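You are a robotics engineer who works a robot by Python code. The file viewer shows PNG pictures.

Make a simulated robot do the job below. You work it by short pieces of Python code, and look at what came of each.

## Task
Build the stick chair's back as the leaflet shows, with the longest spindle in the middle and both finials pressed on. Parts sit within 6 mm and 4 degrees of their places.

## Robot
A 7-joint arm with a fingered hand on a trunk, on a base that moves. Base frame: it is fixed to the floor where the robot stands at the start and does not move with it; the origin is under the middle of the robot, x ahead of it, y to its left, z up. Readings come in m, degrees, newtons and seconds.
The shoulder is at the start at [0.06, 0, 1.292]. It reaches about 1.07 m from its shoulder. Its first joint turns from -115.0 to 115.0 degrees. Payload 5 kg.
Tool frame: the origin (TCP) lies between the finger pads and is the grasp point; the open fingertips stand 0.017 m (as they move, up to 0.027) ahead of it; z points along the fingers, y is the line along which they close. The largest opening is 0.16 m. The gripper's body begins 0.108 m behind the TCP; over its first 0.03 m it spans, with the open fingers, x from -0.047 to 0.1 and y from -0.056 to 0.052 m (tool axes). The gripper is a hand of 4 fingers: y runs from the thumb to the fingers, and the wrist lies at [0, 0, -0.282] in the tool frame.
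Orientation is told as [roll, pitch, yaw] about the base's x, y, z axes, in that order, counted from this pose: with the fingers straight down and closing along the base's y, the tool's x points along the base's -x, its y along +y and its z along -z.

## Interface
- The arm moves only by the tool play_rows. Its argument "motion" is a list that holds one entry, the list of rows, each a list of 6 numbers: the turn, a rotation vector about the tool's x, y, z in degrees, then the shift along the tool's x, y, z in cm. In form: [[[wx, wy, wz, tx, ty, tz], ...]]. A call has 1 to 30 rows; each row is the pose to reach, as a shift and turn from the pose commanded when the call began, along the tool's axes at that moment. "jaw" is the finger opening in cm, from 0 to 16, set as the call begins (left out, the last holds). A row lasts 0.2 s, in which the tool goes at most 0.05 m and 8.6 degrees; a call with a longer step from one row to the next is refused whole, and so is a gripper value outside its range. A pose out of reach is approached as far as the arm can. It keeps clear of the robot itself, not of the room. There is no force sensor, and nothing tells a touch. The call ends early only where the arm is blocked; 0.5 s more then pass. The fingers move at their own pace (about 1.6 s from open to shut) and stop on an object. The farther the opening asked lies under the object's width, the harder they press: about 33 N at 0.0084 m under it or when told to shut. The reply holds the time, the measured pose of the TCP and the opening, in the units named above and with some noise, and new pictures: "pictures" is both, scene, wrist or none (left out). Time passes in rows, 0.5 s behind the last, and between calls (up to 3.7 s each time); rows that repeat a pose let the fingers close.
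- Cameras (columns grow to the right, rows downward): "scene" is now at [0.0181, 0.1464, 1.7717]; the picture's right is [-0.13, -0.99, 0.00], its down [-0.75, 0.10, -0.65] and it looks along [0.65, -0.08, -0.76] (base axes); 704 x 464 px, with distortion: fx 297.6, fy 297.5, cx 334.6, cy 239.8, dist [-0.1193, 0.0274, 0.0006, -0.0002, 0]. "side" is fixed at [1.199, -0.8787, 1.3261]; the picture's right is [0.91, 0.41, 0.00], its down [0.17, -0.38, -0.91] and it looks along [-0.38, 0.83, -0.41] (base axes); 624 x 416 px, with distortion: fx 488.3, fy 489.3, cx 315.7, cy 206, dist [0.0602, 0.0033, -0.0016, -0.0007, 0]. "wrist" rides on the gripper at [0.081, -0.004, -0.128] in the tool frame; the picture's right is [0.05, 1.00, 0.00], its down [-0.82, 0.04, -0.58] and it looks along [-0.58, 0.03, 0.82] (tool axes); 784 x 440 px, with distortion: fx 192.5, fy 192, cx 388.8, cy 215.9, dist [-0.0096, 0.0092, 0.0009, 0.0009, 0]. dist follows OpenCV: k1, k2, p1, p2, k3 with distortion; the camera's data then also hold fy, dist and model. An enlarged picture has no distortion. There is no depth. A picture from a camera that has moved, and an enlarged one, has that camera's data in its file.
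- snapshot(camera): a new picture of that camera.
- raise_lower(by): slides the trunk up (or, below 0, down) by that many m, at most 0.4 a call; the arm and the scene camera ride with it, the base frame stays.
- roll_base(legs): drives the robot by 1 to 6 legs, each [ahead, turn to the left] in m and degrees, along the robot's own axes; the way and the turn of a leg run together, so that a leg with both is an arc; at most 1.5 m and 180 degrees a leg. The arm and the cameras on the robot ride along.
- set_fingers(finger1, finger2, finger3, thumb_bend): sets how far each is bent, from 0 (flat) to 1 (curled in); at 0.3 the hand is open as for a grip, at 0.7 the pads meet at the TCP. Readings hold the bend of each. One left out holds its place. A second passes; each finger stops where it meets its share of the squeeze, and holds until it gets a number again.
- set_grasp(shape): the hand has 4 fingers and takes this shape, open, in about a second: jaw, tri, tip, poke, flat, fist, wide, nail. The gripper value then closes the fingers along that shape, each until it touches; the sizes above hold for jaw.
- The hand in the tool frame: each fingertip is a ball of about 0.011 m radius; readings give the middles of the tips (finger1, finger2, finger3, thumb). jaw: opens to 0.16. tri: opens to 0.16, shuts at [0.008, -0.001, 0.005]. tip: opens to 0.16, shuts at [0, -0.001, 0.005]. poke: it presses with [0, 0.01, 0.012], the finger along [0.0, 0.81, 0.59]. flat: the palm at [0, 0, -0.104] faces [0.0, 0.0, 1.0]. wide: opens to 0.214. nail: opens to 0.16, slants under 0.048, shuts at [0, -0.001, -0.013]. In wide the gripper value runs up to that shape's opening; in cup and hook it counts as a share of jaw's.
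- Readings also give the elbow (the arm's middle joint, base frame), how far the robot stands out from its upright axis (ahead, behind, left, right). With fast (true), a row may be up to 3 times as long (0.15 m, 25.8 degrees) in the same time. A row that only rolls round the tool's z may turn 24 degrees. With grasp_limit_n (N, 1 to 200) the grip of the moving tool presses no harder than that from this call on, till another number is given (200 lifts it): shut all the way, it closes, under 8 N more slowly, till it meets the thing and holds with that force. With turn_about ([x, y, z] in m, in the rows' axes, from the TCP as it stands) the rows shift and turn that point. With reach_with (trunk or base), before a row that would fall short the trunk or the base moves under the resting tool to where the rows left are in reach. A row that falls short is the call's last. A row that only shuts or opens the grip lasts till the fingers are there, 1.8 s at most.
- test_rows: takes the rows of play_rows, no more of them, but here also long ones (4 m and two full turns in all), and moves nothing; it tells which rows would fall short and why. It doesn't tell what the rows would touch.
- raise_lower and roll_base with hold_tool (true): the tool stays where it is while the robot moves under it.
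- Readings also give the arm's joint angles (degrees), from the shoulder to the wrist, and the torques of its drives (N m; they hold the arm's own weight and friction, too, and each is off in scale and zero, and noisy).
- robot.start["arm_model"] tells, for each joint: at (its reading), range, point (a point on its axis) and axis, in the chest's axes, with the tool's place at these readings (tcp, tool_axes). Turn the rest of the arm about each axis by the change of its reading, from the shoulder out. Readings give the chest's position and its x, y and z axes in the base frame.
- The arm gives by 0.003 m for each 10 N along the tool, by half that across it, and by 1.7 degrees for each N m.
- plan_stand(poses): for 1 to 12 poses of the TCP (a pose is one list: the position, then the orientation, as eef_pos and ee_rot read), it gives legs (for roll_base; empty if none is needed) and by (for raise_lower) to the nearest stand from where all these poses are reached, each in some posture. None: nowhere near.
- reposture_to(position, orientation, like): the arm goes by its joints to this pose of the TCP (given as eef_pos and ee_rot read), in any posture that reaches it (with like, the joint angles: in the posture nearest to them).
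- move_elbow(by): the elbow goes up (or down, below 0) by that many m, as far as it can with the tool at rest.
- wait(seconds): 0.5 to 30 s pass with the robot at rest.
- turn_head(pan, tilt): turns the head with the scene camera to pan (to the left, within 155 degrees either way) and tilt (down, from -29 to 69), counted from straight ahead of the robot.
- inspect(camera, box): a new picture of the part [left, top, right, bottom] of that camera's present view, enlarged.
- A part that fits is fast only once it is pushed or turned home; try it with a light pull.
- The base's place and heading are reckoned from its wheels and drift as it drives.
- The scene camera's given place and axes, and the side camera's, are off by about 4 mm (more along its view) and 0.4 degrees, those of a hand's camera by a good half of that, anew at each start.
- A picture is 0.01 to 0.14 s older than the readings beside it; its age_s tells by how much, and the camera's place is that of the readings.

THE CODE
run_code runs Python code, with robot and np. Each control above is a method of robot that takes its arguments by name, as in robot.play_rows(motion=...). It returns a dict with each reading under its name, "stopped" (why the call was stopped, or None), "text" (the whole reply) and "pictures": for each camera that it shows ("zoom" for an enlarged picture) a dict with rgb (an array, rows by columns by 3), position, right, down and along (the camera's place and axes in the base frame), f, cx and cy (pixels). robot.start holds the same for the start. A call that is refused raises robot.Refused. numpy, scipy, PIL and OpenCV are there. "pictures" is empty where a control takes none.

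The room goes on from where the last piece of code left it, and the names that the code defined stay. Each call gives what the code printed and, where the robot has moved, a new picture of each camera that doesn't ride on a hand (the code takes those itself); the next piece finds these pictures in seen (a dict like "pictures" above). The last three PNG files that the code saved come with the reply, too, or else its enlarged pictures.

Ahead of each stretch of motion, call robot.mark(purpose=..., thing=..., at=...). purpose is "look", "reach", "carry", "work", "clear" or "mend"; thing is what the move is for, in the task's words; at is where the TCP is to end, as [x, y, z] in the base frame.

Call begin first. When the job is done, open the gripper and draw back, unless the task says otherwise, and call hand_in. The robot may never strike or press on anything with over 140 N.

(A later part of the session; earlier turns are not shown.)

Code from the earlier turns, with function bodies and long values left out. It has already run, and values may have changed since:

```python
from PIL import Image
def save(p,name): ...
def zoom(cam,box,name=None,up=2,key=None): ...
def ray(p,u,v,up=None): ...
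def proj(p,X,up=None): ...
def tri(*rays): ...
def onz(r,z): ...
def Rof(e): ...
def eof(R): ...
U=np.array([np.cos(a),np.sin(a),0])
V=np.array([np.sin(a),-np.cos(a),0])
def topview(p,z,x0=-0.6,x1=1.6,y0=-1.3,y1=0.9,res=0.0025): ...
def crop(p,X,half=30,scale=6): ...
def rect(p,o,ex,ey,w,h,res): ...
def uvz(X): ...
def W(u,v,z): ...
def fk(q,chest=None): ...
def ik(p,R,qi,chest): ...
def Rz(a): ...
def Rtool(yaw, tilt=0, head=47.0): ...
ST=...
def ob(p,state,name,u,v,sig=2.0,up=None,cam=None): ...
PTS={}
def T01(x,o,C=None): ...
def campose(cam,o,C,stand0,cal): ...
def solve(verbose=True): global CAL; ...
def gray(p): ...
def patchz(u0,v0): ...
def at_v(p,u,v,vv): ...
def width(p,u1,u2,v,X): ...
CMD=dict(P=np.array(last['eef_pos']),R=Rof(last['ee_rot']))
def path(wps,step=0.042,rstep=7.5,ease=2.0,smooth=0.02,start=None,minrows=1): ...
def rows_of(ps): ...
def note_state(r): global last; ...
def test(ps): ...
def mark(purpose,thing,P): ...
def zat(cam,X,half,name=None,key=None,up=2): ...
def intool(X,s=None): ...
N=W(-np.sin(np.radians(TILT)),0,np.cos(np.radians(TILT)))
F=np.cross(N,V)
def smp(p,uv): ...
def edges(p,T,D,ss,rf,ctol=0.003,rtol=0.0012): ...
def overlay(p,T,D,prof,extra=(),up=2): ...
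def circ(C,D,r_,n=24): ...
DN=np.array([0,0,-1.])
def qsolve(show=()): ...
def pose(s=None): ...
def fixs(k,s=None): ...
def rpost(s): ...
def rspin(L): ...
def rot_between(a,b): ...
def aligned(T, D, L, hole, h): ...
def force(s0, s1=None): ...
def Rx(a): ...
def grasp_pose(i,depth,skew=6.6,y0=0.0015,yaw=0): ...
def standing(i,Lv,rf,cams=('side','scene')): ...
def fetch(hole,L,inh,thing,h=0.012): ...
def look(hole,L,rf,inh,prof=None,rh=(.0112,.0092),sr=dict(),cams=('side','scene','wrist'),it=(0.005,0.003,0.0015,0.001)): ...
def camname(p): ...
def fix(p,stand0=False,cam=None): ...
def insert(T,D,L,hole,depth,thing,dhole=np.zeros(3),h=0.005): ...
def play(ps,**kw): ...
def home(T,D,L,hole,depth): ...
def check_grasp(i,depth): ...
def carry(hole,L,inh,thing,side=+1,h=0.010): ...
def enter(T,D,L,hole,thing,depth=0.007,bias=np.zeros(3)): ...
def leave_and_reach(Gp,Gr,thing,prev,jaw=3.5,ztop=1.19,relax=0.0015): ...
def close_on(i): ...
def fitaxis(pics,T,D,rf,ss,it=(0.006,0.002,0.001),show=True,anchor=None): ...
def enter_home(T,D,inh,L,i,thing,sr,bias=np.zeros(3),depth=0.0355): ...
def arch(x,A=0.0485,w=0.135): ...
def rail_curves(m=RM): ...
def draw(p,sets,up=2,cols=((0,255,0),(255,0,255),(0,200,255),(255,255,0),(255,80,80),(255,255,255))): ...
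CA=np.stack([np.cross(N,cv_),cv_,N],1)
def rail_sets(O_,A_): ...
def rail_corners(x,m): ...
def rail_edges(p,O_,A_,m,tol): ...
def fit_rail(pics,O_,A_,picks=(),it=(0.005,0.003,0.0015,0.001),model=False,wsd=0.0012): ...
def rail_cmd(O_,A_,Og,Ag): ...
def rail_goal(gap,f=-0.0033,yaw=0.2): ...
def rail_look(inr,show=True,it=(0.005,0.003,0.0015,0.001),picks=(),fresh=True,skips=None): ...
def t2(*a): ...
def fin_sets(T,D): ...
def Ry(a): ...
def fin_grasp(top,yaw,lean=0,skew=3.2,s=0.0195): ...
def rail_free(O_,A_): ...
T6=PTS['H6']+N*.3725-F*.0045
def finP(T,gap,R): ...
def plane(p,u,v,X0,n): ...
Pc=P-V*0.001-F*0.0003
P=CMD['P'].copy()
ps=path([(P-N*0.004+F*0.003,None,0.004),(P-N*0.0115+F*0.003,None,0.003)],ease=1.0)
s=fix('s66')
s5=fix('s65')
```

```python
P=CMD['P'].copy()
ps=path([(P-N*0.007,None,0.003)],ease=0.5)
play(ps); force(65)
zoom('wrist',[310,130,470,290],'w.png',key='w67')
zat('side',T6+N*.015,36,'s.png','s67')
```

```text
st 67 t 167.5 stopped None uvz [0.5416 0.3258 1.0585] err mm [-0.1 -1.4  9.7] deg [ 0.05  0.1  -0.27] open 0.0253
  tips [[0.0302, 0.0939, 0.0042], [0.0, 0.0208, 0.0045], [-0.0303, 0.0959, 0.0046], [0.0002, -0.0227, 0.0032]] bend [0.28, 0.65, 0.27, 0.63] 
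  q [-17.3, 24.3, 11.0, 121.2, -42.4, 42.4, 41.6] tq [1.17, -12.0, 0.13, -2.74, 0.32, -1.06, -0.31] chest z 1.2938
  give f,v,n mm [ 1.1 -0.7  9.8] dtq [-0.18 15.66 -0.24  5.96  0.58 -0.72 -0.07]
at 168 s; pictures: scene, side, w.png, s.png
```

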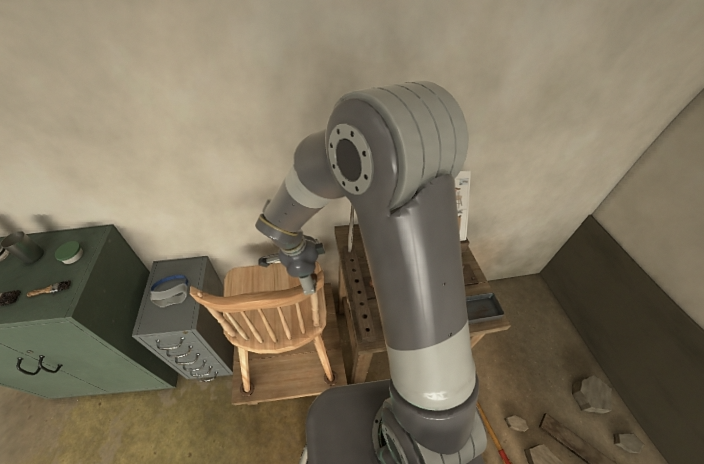

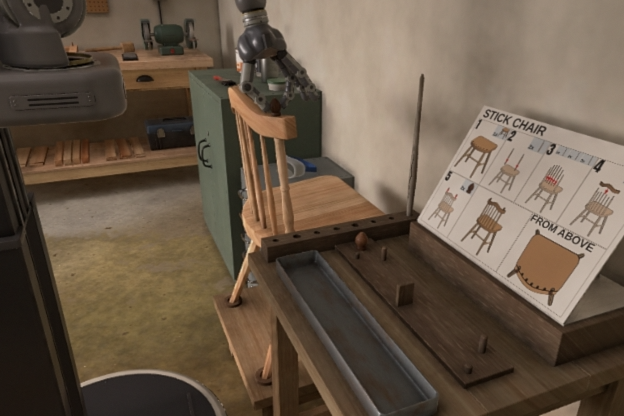

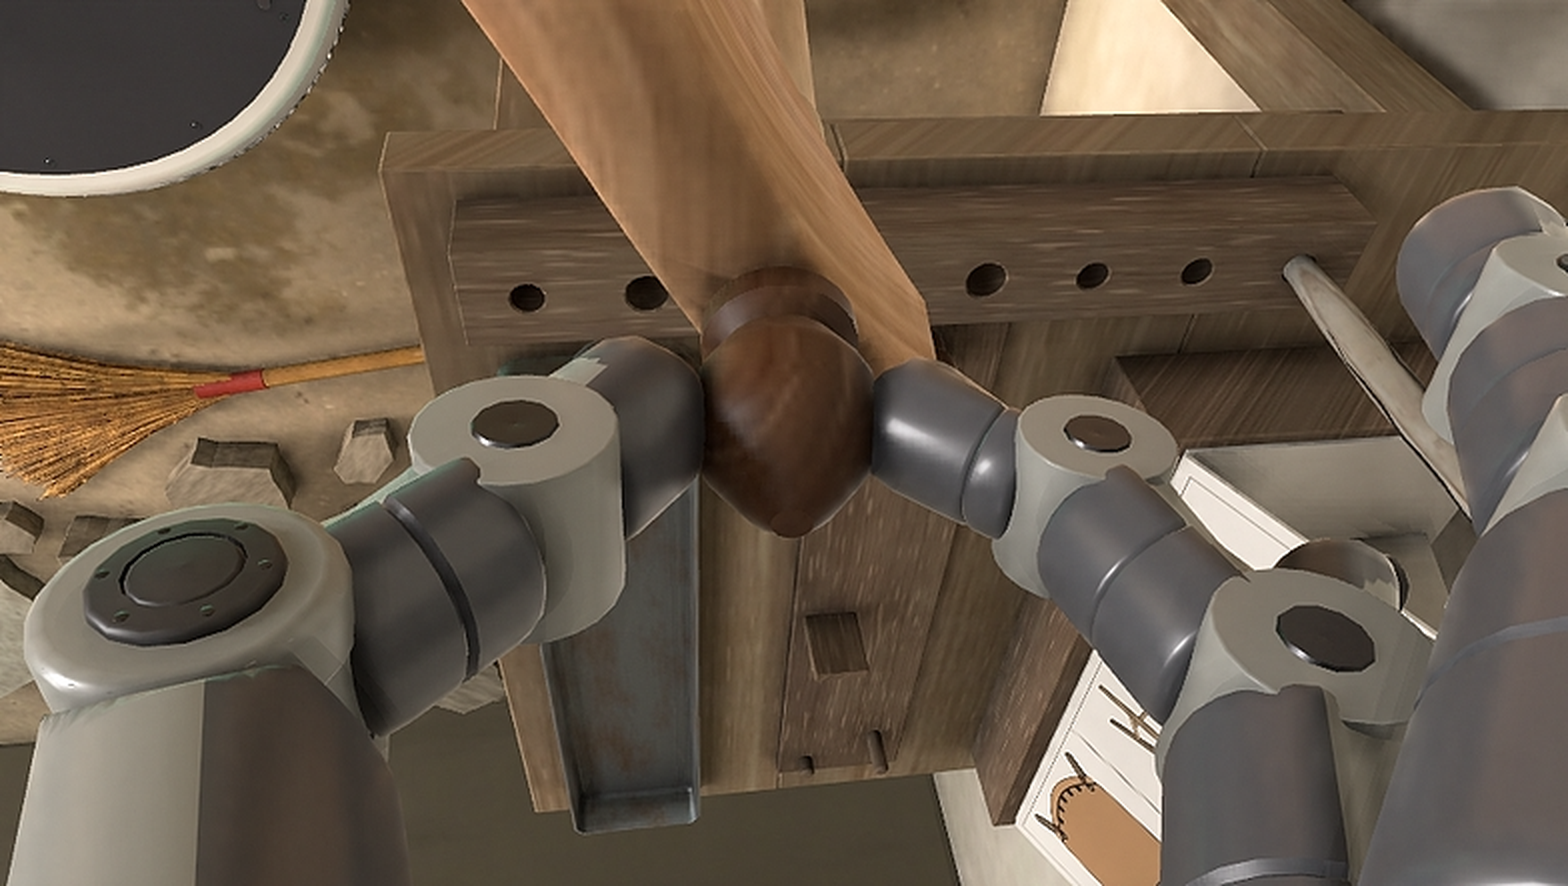

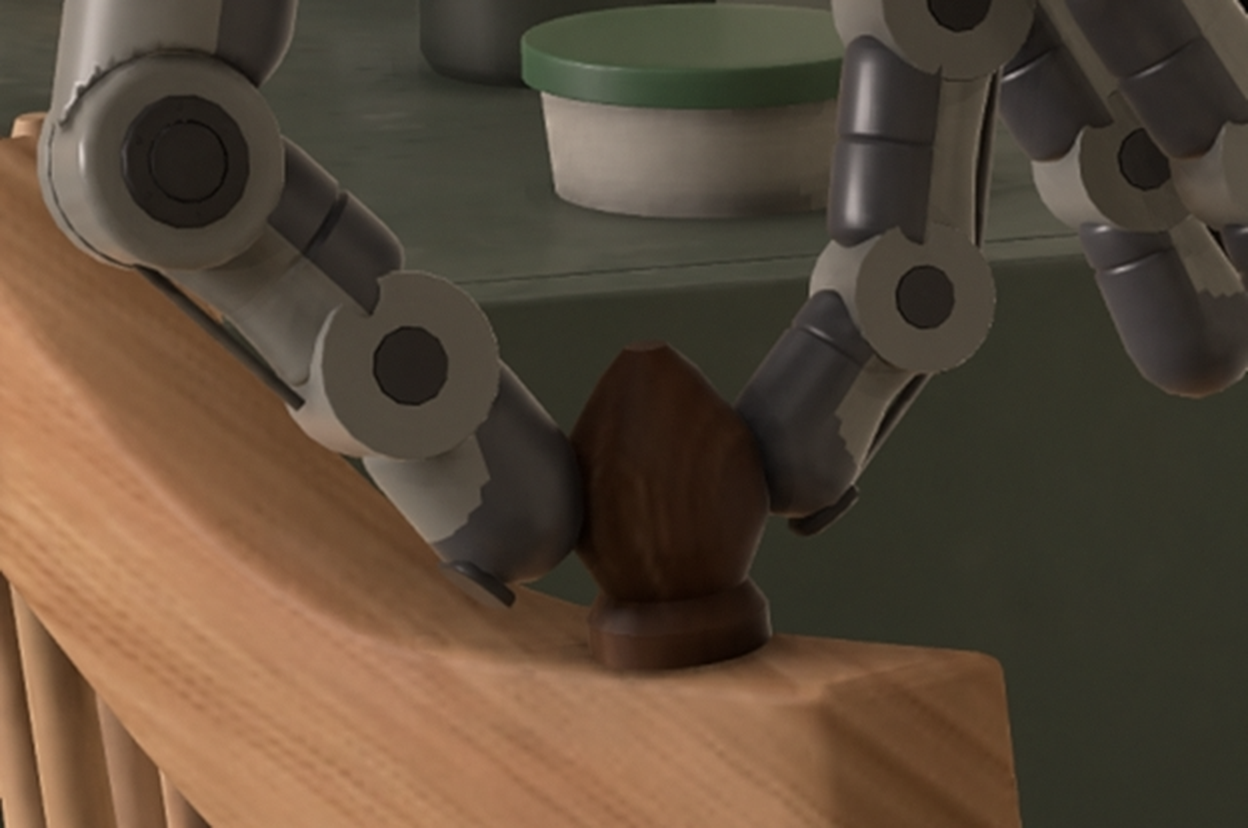

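```python
P=CMD['P'].copy(); Phome6=P+N*0.012
ps=path([(P+N*0.0148,None,0.005)],ease=0.5)
play(ps); force(65)
zoom('wrist',[310,130,470,290],'w.png',key='w68')
zat('side',T6+N*.015,36,'s.png','s68')
zat('side',PTS['H6']+N*.015,36,'s2.png','s68f')
```

```text
st 68 t 168.8 stopped None uvz [0.5425 0.3264 1.0617] err mm [ 2.2 -0.8 -1.8] deg [ 0.06 -0.09 -0.11] open 0.0247
  tips [[0.0302, 0.0939, 0.0042], [0.0001, 0.0199, 0.0062], [-0.0295, 0.0928, 0.0055], [-0.0003, -0.0243, 0.0025]] bend [0.27, 0.65, 0.28, 0.63] 
  q [-17.1, 23.5, 11.2, 121.6, -42.0, 42.8, 40.9] tq [1.86, -30.33, 0.59, -9.79, -0.34, 0.08, -0.35] chest z 1.2925
  give f,v,n mm [ 2.3 -0.2 -1.9] dtq [ 0.51 -2.67  0.22 -1.09 -0.08  0.42 -0.11]
at 169 s; pictures: scene, side, w.png, s.png, s2.png
```

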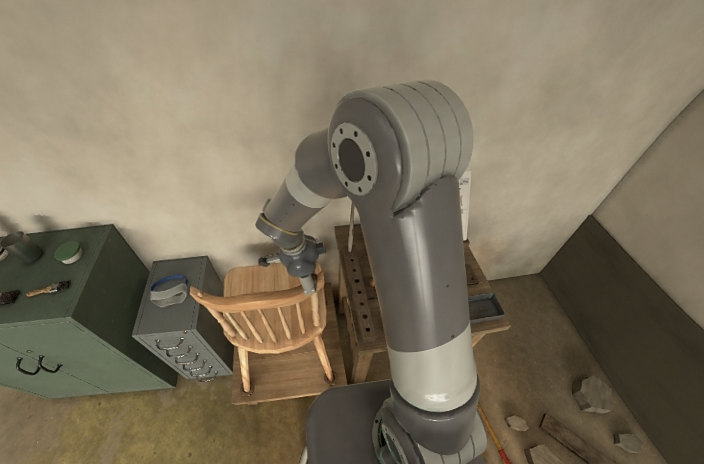

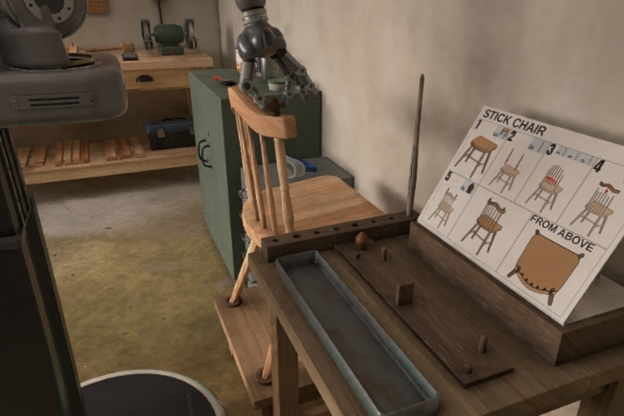

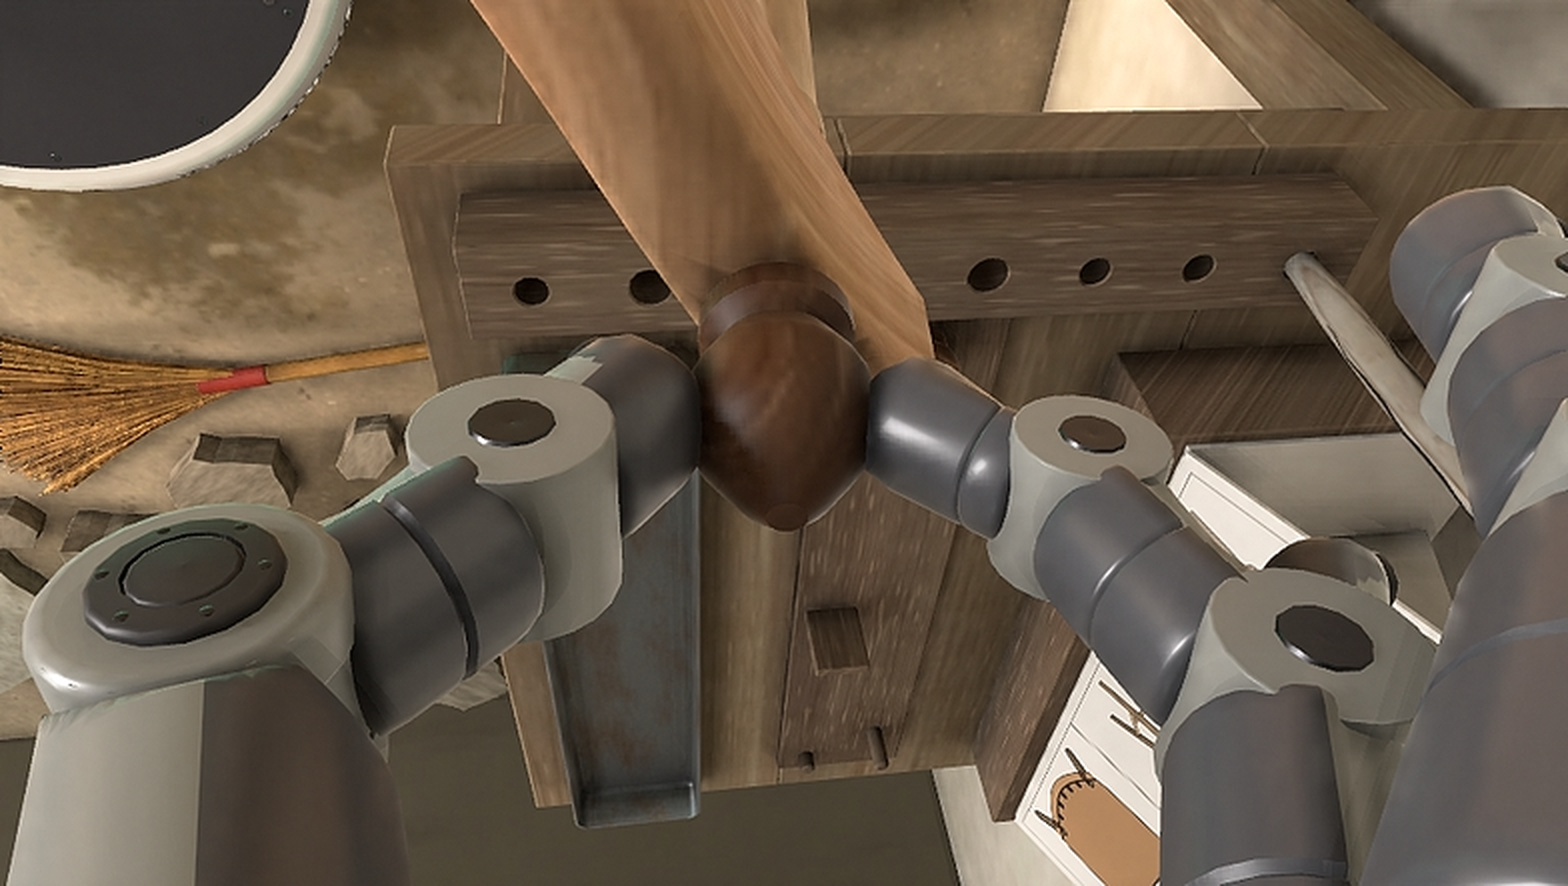

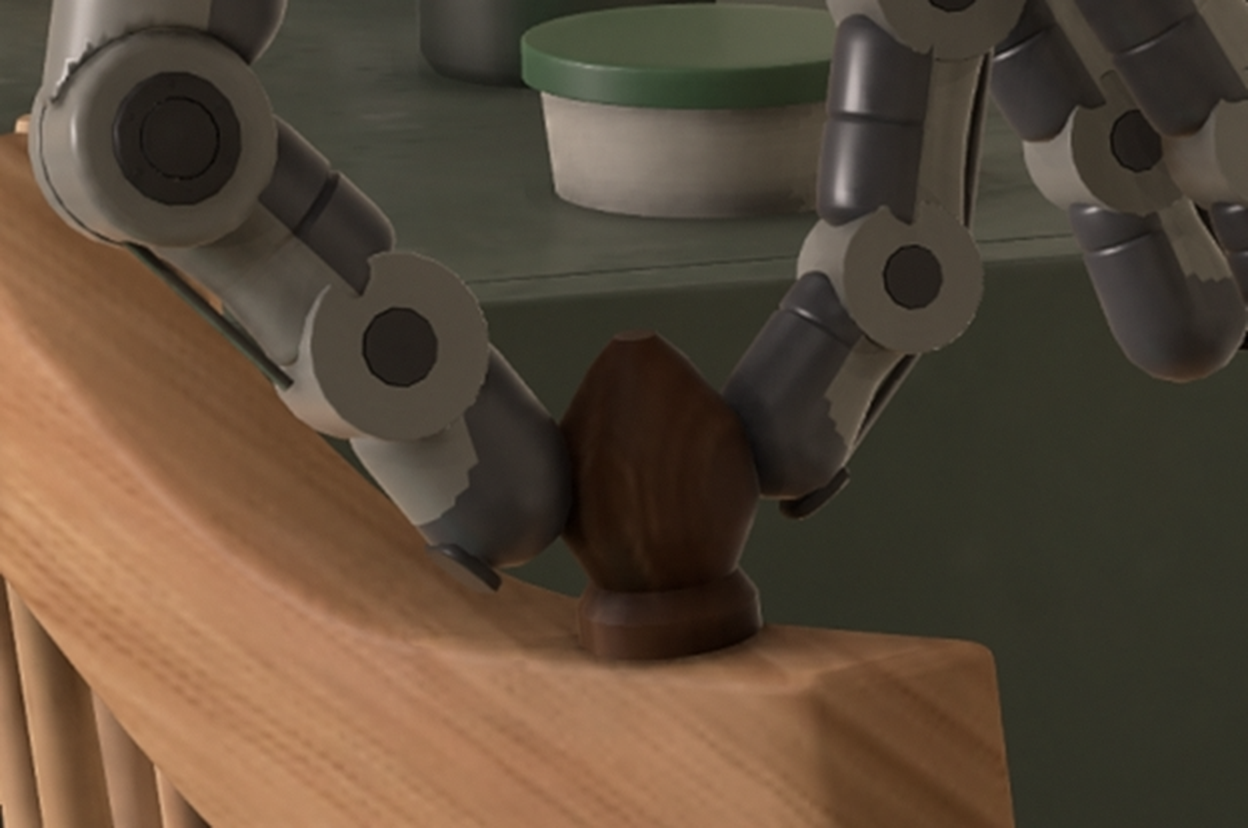

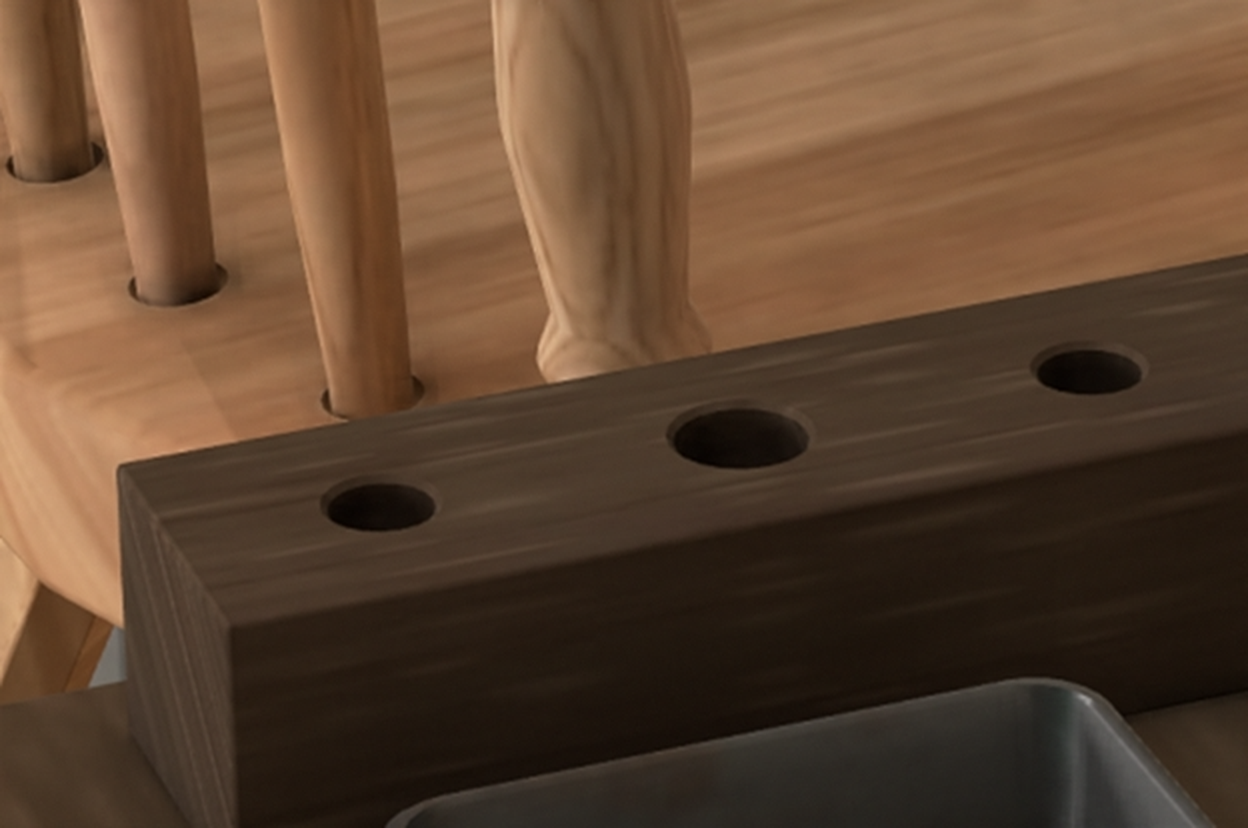

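```python
print(ST[62]['tips'])
zat('scene',PTS['FB'],30,'c.png','c68b')
pb=fix(zat('side',PTS['FB']-[0,0,.02],40,None,'s68b'))
Image.fromarray(draw(pb,fin_sets(PTS['FB'],DN))).save('s.png')
for yaw,skew in ((-70,3.2),(-70,5),(-75,3.2),(-65,3.2)):
    P,R=fin_grasp(PTS['FB'],yaw,0,skew)
    print(yaw,skew,uvz(P),[uvz(P+R@t).round(3).tolist() for t in ST[62]['tips']],'cam',uvz(P+R@np.array([.1,0,-.128])).round(3))
```

```text
[[ 0.0301  0.1226 -0.0134]
 [-0.0001  0.0327  0.0063]
 [-0.0297  0.1237 -0.015 ]
 [-0.0001 -0.0358  0.0042]]
-70 3.2 [0.6715 0.565  0.7814] [[0.776, 0.495, 0.802], [0.703, 0.554, 0.777], [0.797, 0.551, 0.803], [0.638, 0.577, 0.775]] cam [0.631 0.473 0.909]
-70 5 [0.6714 0.5651 0.7814] [[0.775, 0.495, 0.805], [0.703, 0.554, 0.778], [0.796, 0.551, 0.807], [0.638, 0.577, 0.774]] cam [0.627 0.475 0.909]
-75 3.2 [0.6715 0.565  0.7814] [[0.781, 0.504, 0.802], [0.703, 0.557, 0.777], [0.798, 0.562, 0.803], [0.637, 0.574, 0.775]] cam [0.639 0.47  0.909]
-65 3.2 [0.6715 0.565  0.7814] [[0.769, 0.486, 0.802], [0.701, 0.551, 0.777], [0.795, 0.54, 0.803], [0.639, 0.58, 0.775]] cam [0.623 0.477 0.909]
at 169 s; pictures: c.png, s.png
```

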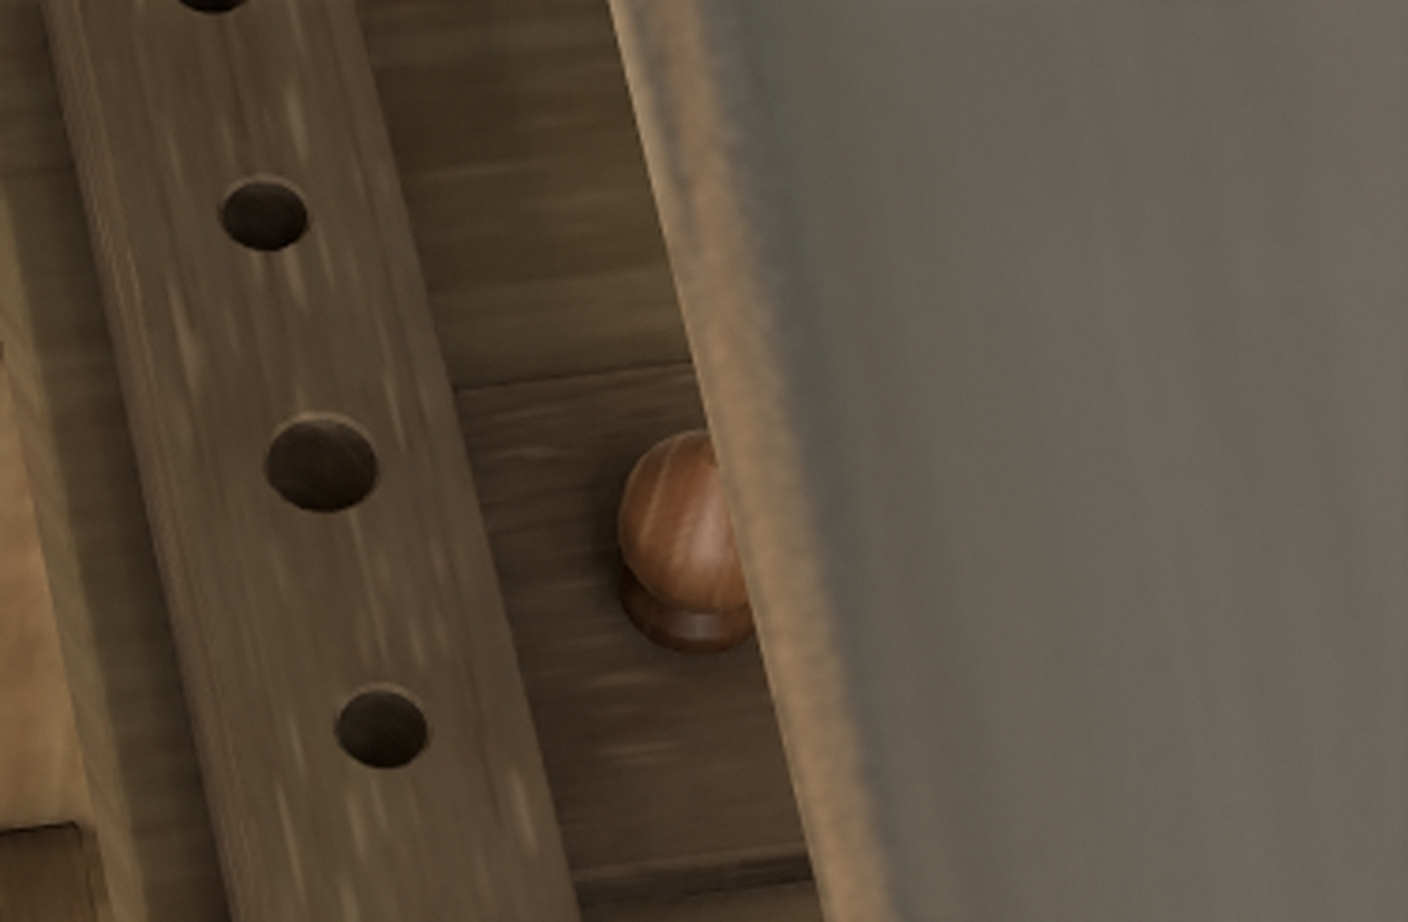

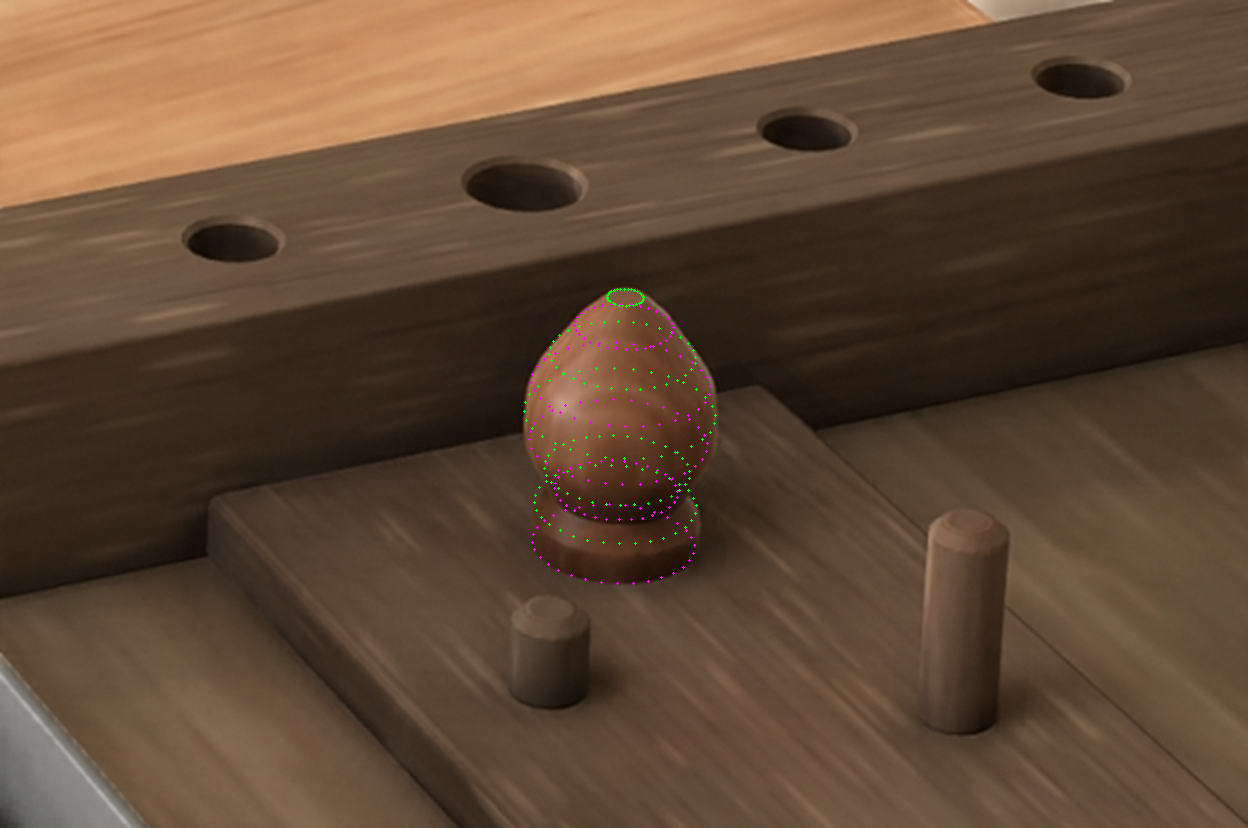

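```python
P=CMD['P'].copy()
mark('work','finial',P-N*0.0055)
play(path([(P-N*0.0055,None,0.004)],ease=0.5)); force(65)
PB,RB_=fin_grasp(PTS['FB'],-70,0,6)
P=CMD['P'].copy(); R=CMD['R'].copy()
up=P+N*0.045
mark('clear','finial',up)
wps=[(up,None,0.02),(W(0.575,0.46,1.08),None),(W(0.66,0.558,0.88),RB_),(PB+[0,0,0.04],RB_),(PB,RB_,0.016)]
ps=[(P+N*0.001,R),(P+N*0.002,R)]+path(wps,ease=2.0,start=(P+N*0.002,R))
for p,r in ps: print(uvz(p))
test(ps)
```

```text
st 69 t 169.7 stopped None uvz [0.5404 0.3274 1.0592] err mm [-0.5  0.2  1.2] deg [-0.04 -0.1  -0.21] open 0.0248
  tips [[0.0301, 0.0924, 0.0039], [0.0, 0.0209, 0.0063], [-0.0295, 0.0928, 0.0055], [-0.0003, -0.0243, 0.0025]] bend [0.28, 0.65, 0.28, 0.63] 
  q [-17.3, 23.9, 11.1, 121.5, -42.1, 42.6, 41.3] tq [1.61, -26.23, 0.75, -8.18, -0.11, -0.23, -0.35] chest z 1.2927
  give f,v,n mm [-0.1  0.8  1.3] dtq [ 0.26  1.43  0.38  0.52  0.15  0.11 -0.11]
[0.5408 0.3272 1.059 ]
[0.5407 0.3272 1.06  ]
[0.5402 0.3272 1.0646]
[0.539  0.3272 1.0782]
[0.539  0.3323 1.0937]
[0.5448 0.3548 1.0975]
[0.555  0.3906 1.0919]
[0.566  0.4283 1.0851]
[0.578  0.4588 1.0693]
[0.5917 0.4792 1.0408]
[0.6059 0.4956 1.0073]
[0.6201 0.512  0.9738]
[0.6344 0.5284 0.9404]
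[0.6485 0.5447 0.9068]
[0.6603 0.5569 0.8713]
[0.6679 0.5629 0.8372]
[0.671  0.5649 0.812 ]
[0.6713 0.5651 0.796 ]
[0.6713 0.5651 0.7851]
[0.6713 0.5651 0.7814]
20 every row is in reach
fingertips at the last pose, as now bent (base frame): [[0.88, 0.202, 0.786], [0.88, 0.124, 0.777], [0.935, 0.178, 0.786], [0.862, 0.083, 0.776]]
at 170 s; pictures: scene, side
```

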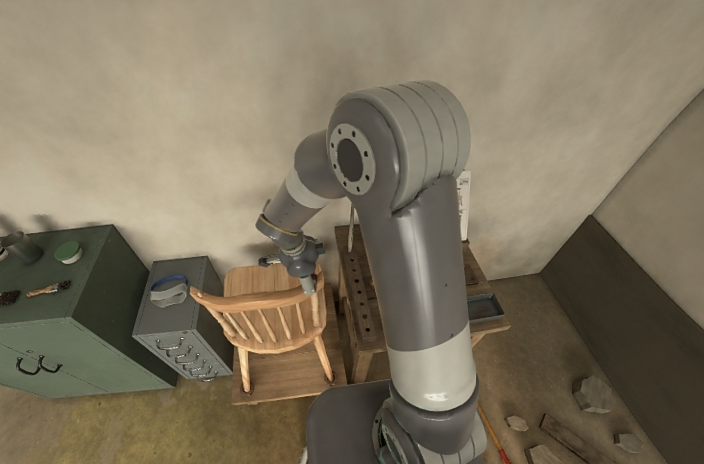

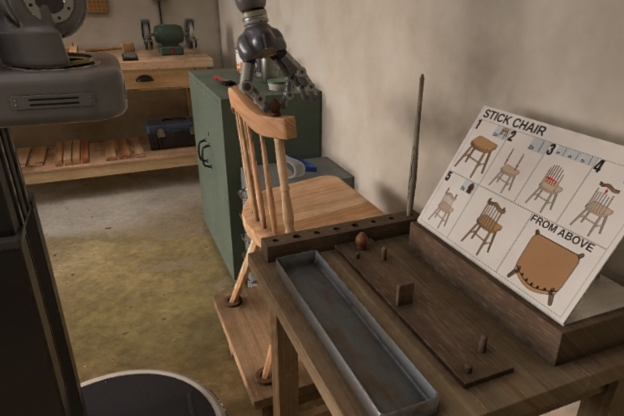

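```python
play([(P,R)],jaw=4.6)
mark('reach','second finial',PB)
ps=path(wps,ease=2.0)
play(ps)
zoom('wrist',[250,100,550,400],'w.png',key='w71')
zat('side',PTS['FB']+U*.04,70,'s.png','s71')
zat('side',T6+N*.015,36,'s2.png','s71t')
```

```text
st 70 t 171.2 stopped None uvz [0.5409 0.3279 1.0571] err mm [ 0.1  0.7 -0.9] deg [-0.04 -0.19 -0.23] open 0.0472
  tips [[0.0301, 0.1233, -0.0146], [0.0003, 0.033, 0.0058], [-0.0298, 0.1196, -0.0107], [-0.0002, -0.036, 0.004]] bend [0.03, 0.59, 0.04, 0.58] 
  q [-17.3, 24.0, 11.0, 121.5, -42.2, 42.4, 41.4] tq [1.24, -27.76, 0.61, -8.82, -0.14, -0.14, -0.34] chest z 1.2926
st 71 t 175.3 stopped None uvz [0.6707 0.5654 0.7809] err mm [-0.6  0.3 -0.5] deg [-0.32  0.01 -0.3 ] open 0.0472
  tips [[0.0295, 0.1252, -0.0153], [0.0003, 0.033, 0.0058], [-0.03, 0.123, -0.0133], [-0.0001, -0.0351, 0.004]] bend [0.01, 0.59, 0.02, 0.58] 
  q [22.0, 67.9, 15.4, 91.8, -40.5, 22.3, -10.0] tq [1.69, -41.18, 2.89, -5.96, 0.04, -0.43, -0.35] chest z 1.2928
at 175 s; pictures: scene, side, w.png, s.png, s2.png
```

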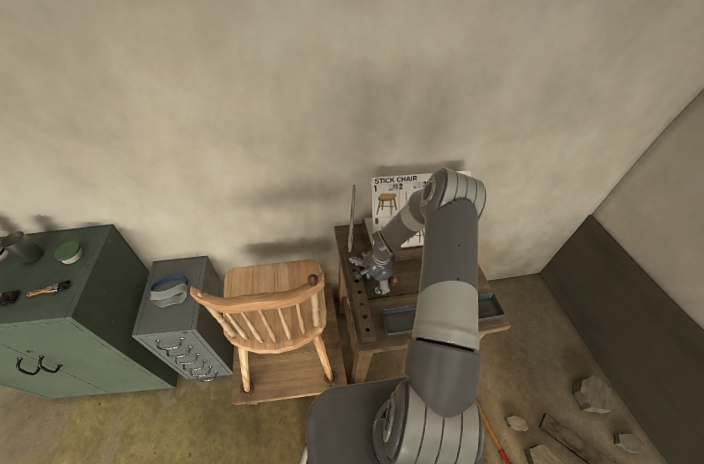

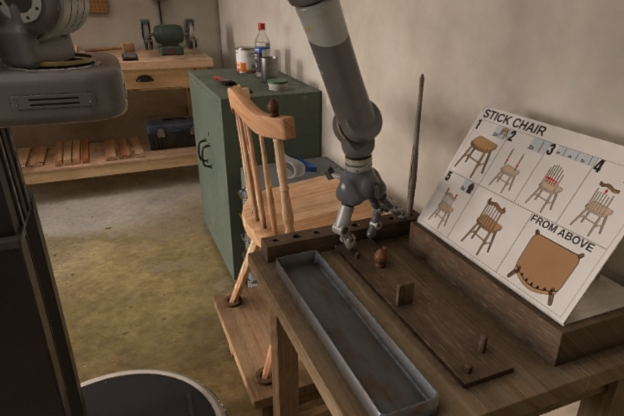

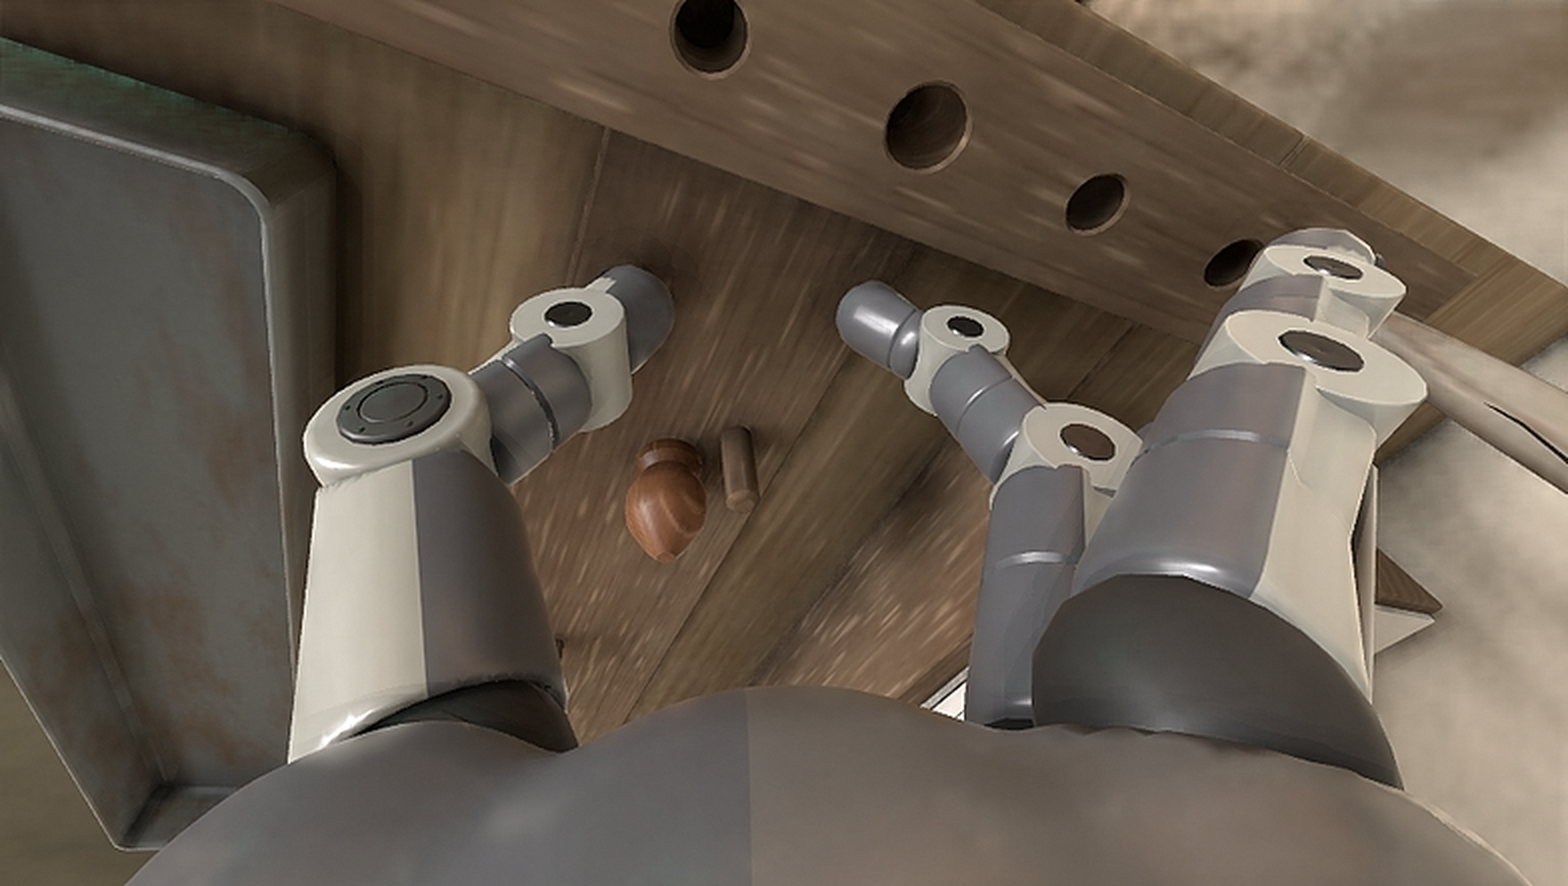

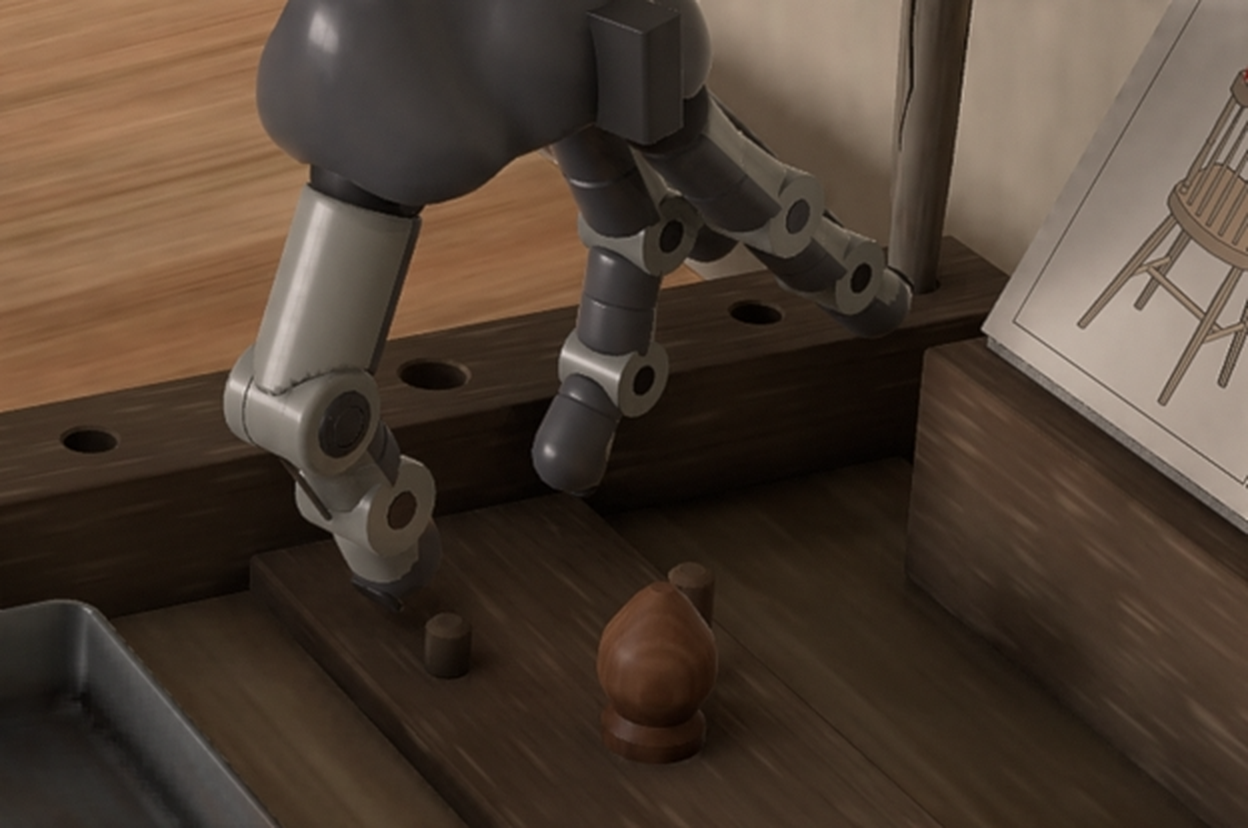

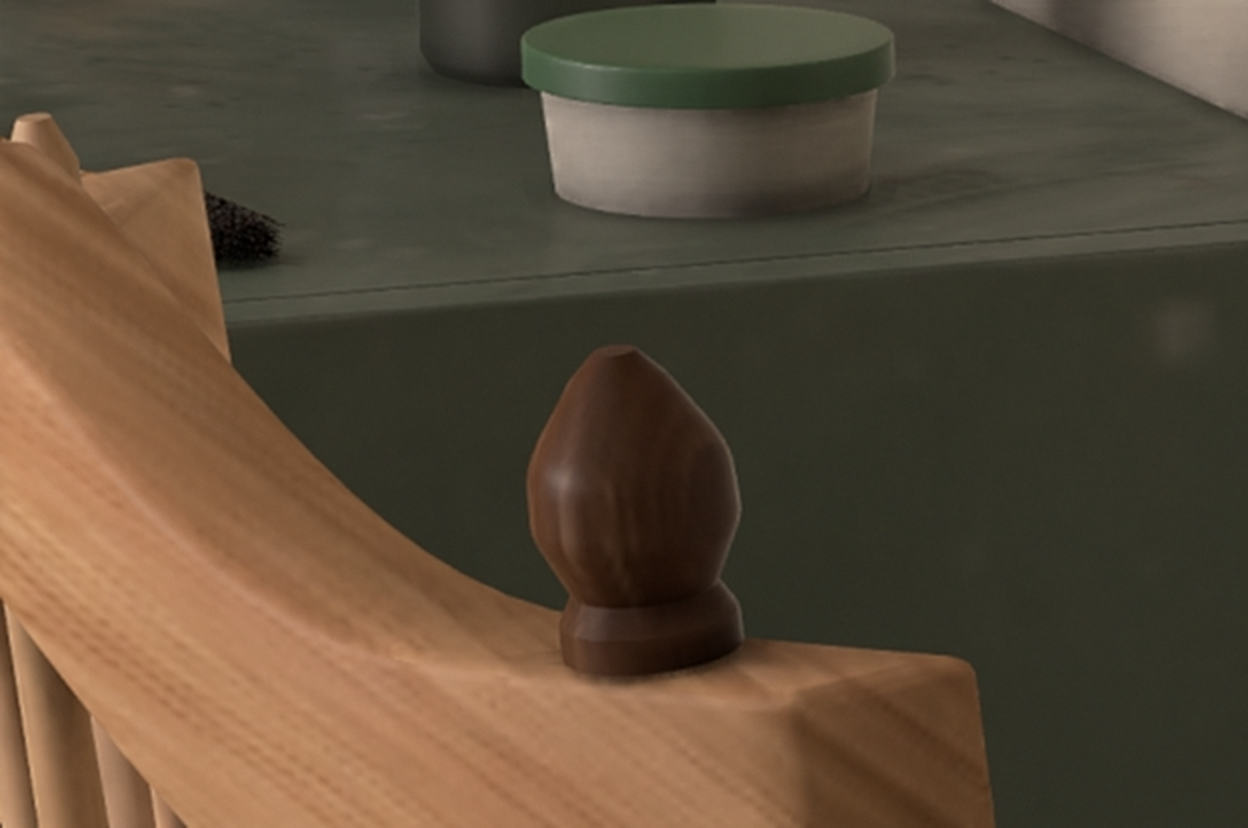

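```python
s=fix('s71'); w=fixs('w71',71)
X,e=tri(ray(s,661,587),ray(w,664,555)); print(uvz(X),e)
Xp=plane(s,661,587,PTS['FB'],DN); print(uvz(Xp))
c=fix(zat('scene',X,26,'c.png','c71')); s2=fix(zat('side',X-[0,0,.02],30,'s.png','s71b'))
Image.fromarray(np.hstack([draw(c,fin_sets(Xp,DN))[150:750,400:1000],draw(s2,fin_sets(Xp,DN))[110:710,320:920]])).save('a.png')
```

```text
[0.6724 0.6525 0.7969] [0.2, 0.2]
[0.6734 0.6511 0.796 ]
at 175 s; pictures: c.png, s.png, a.png
```

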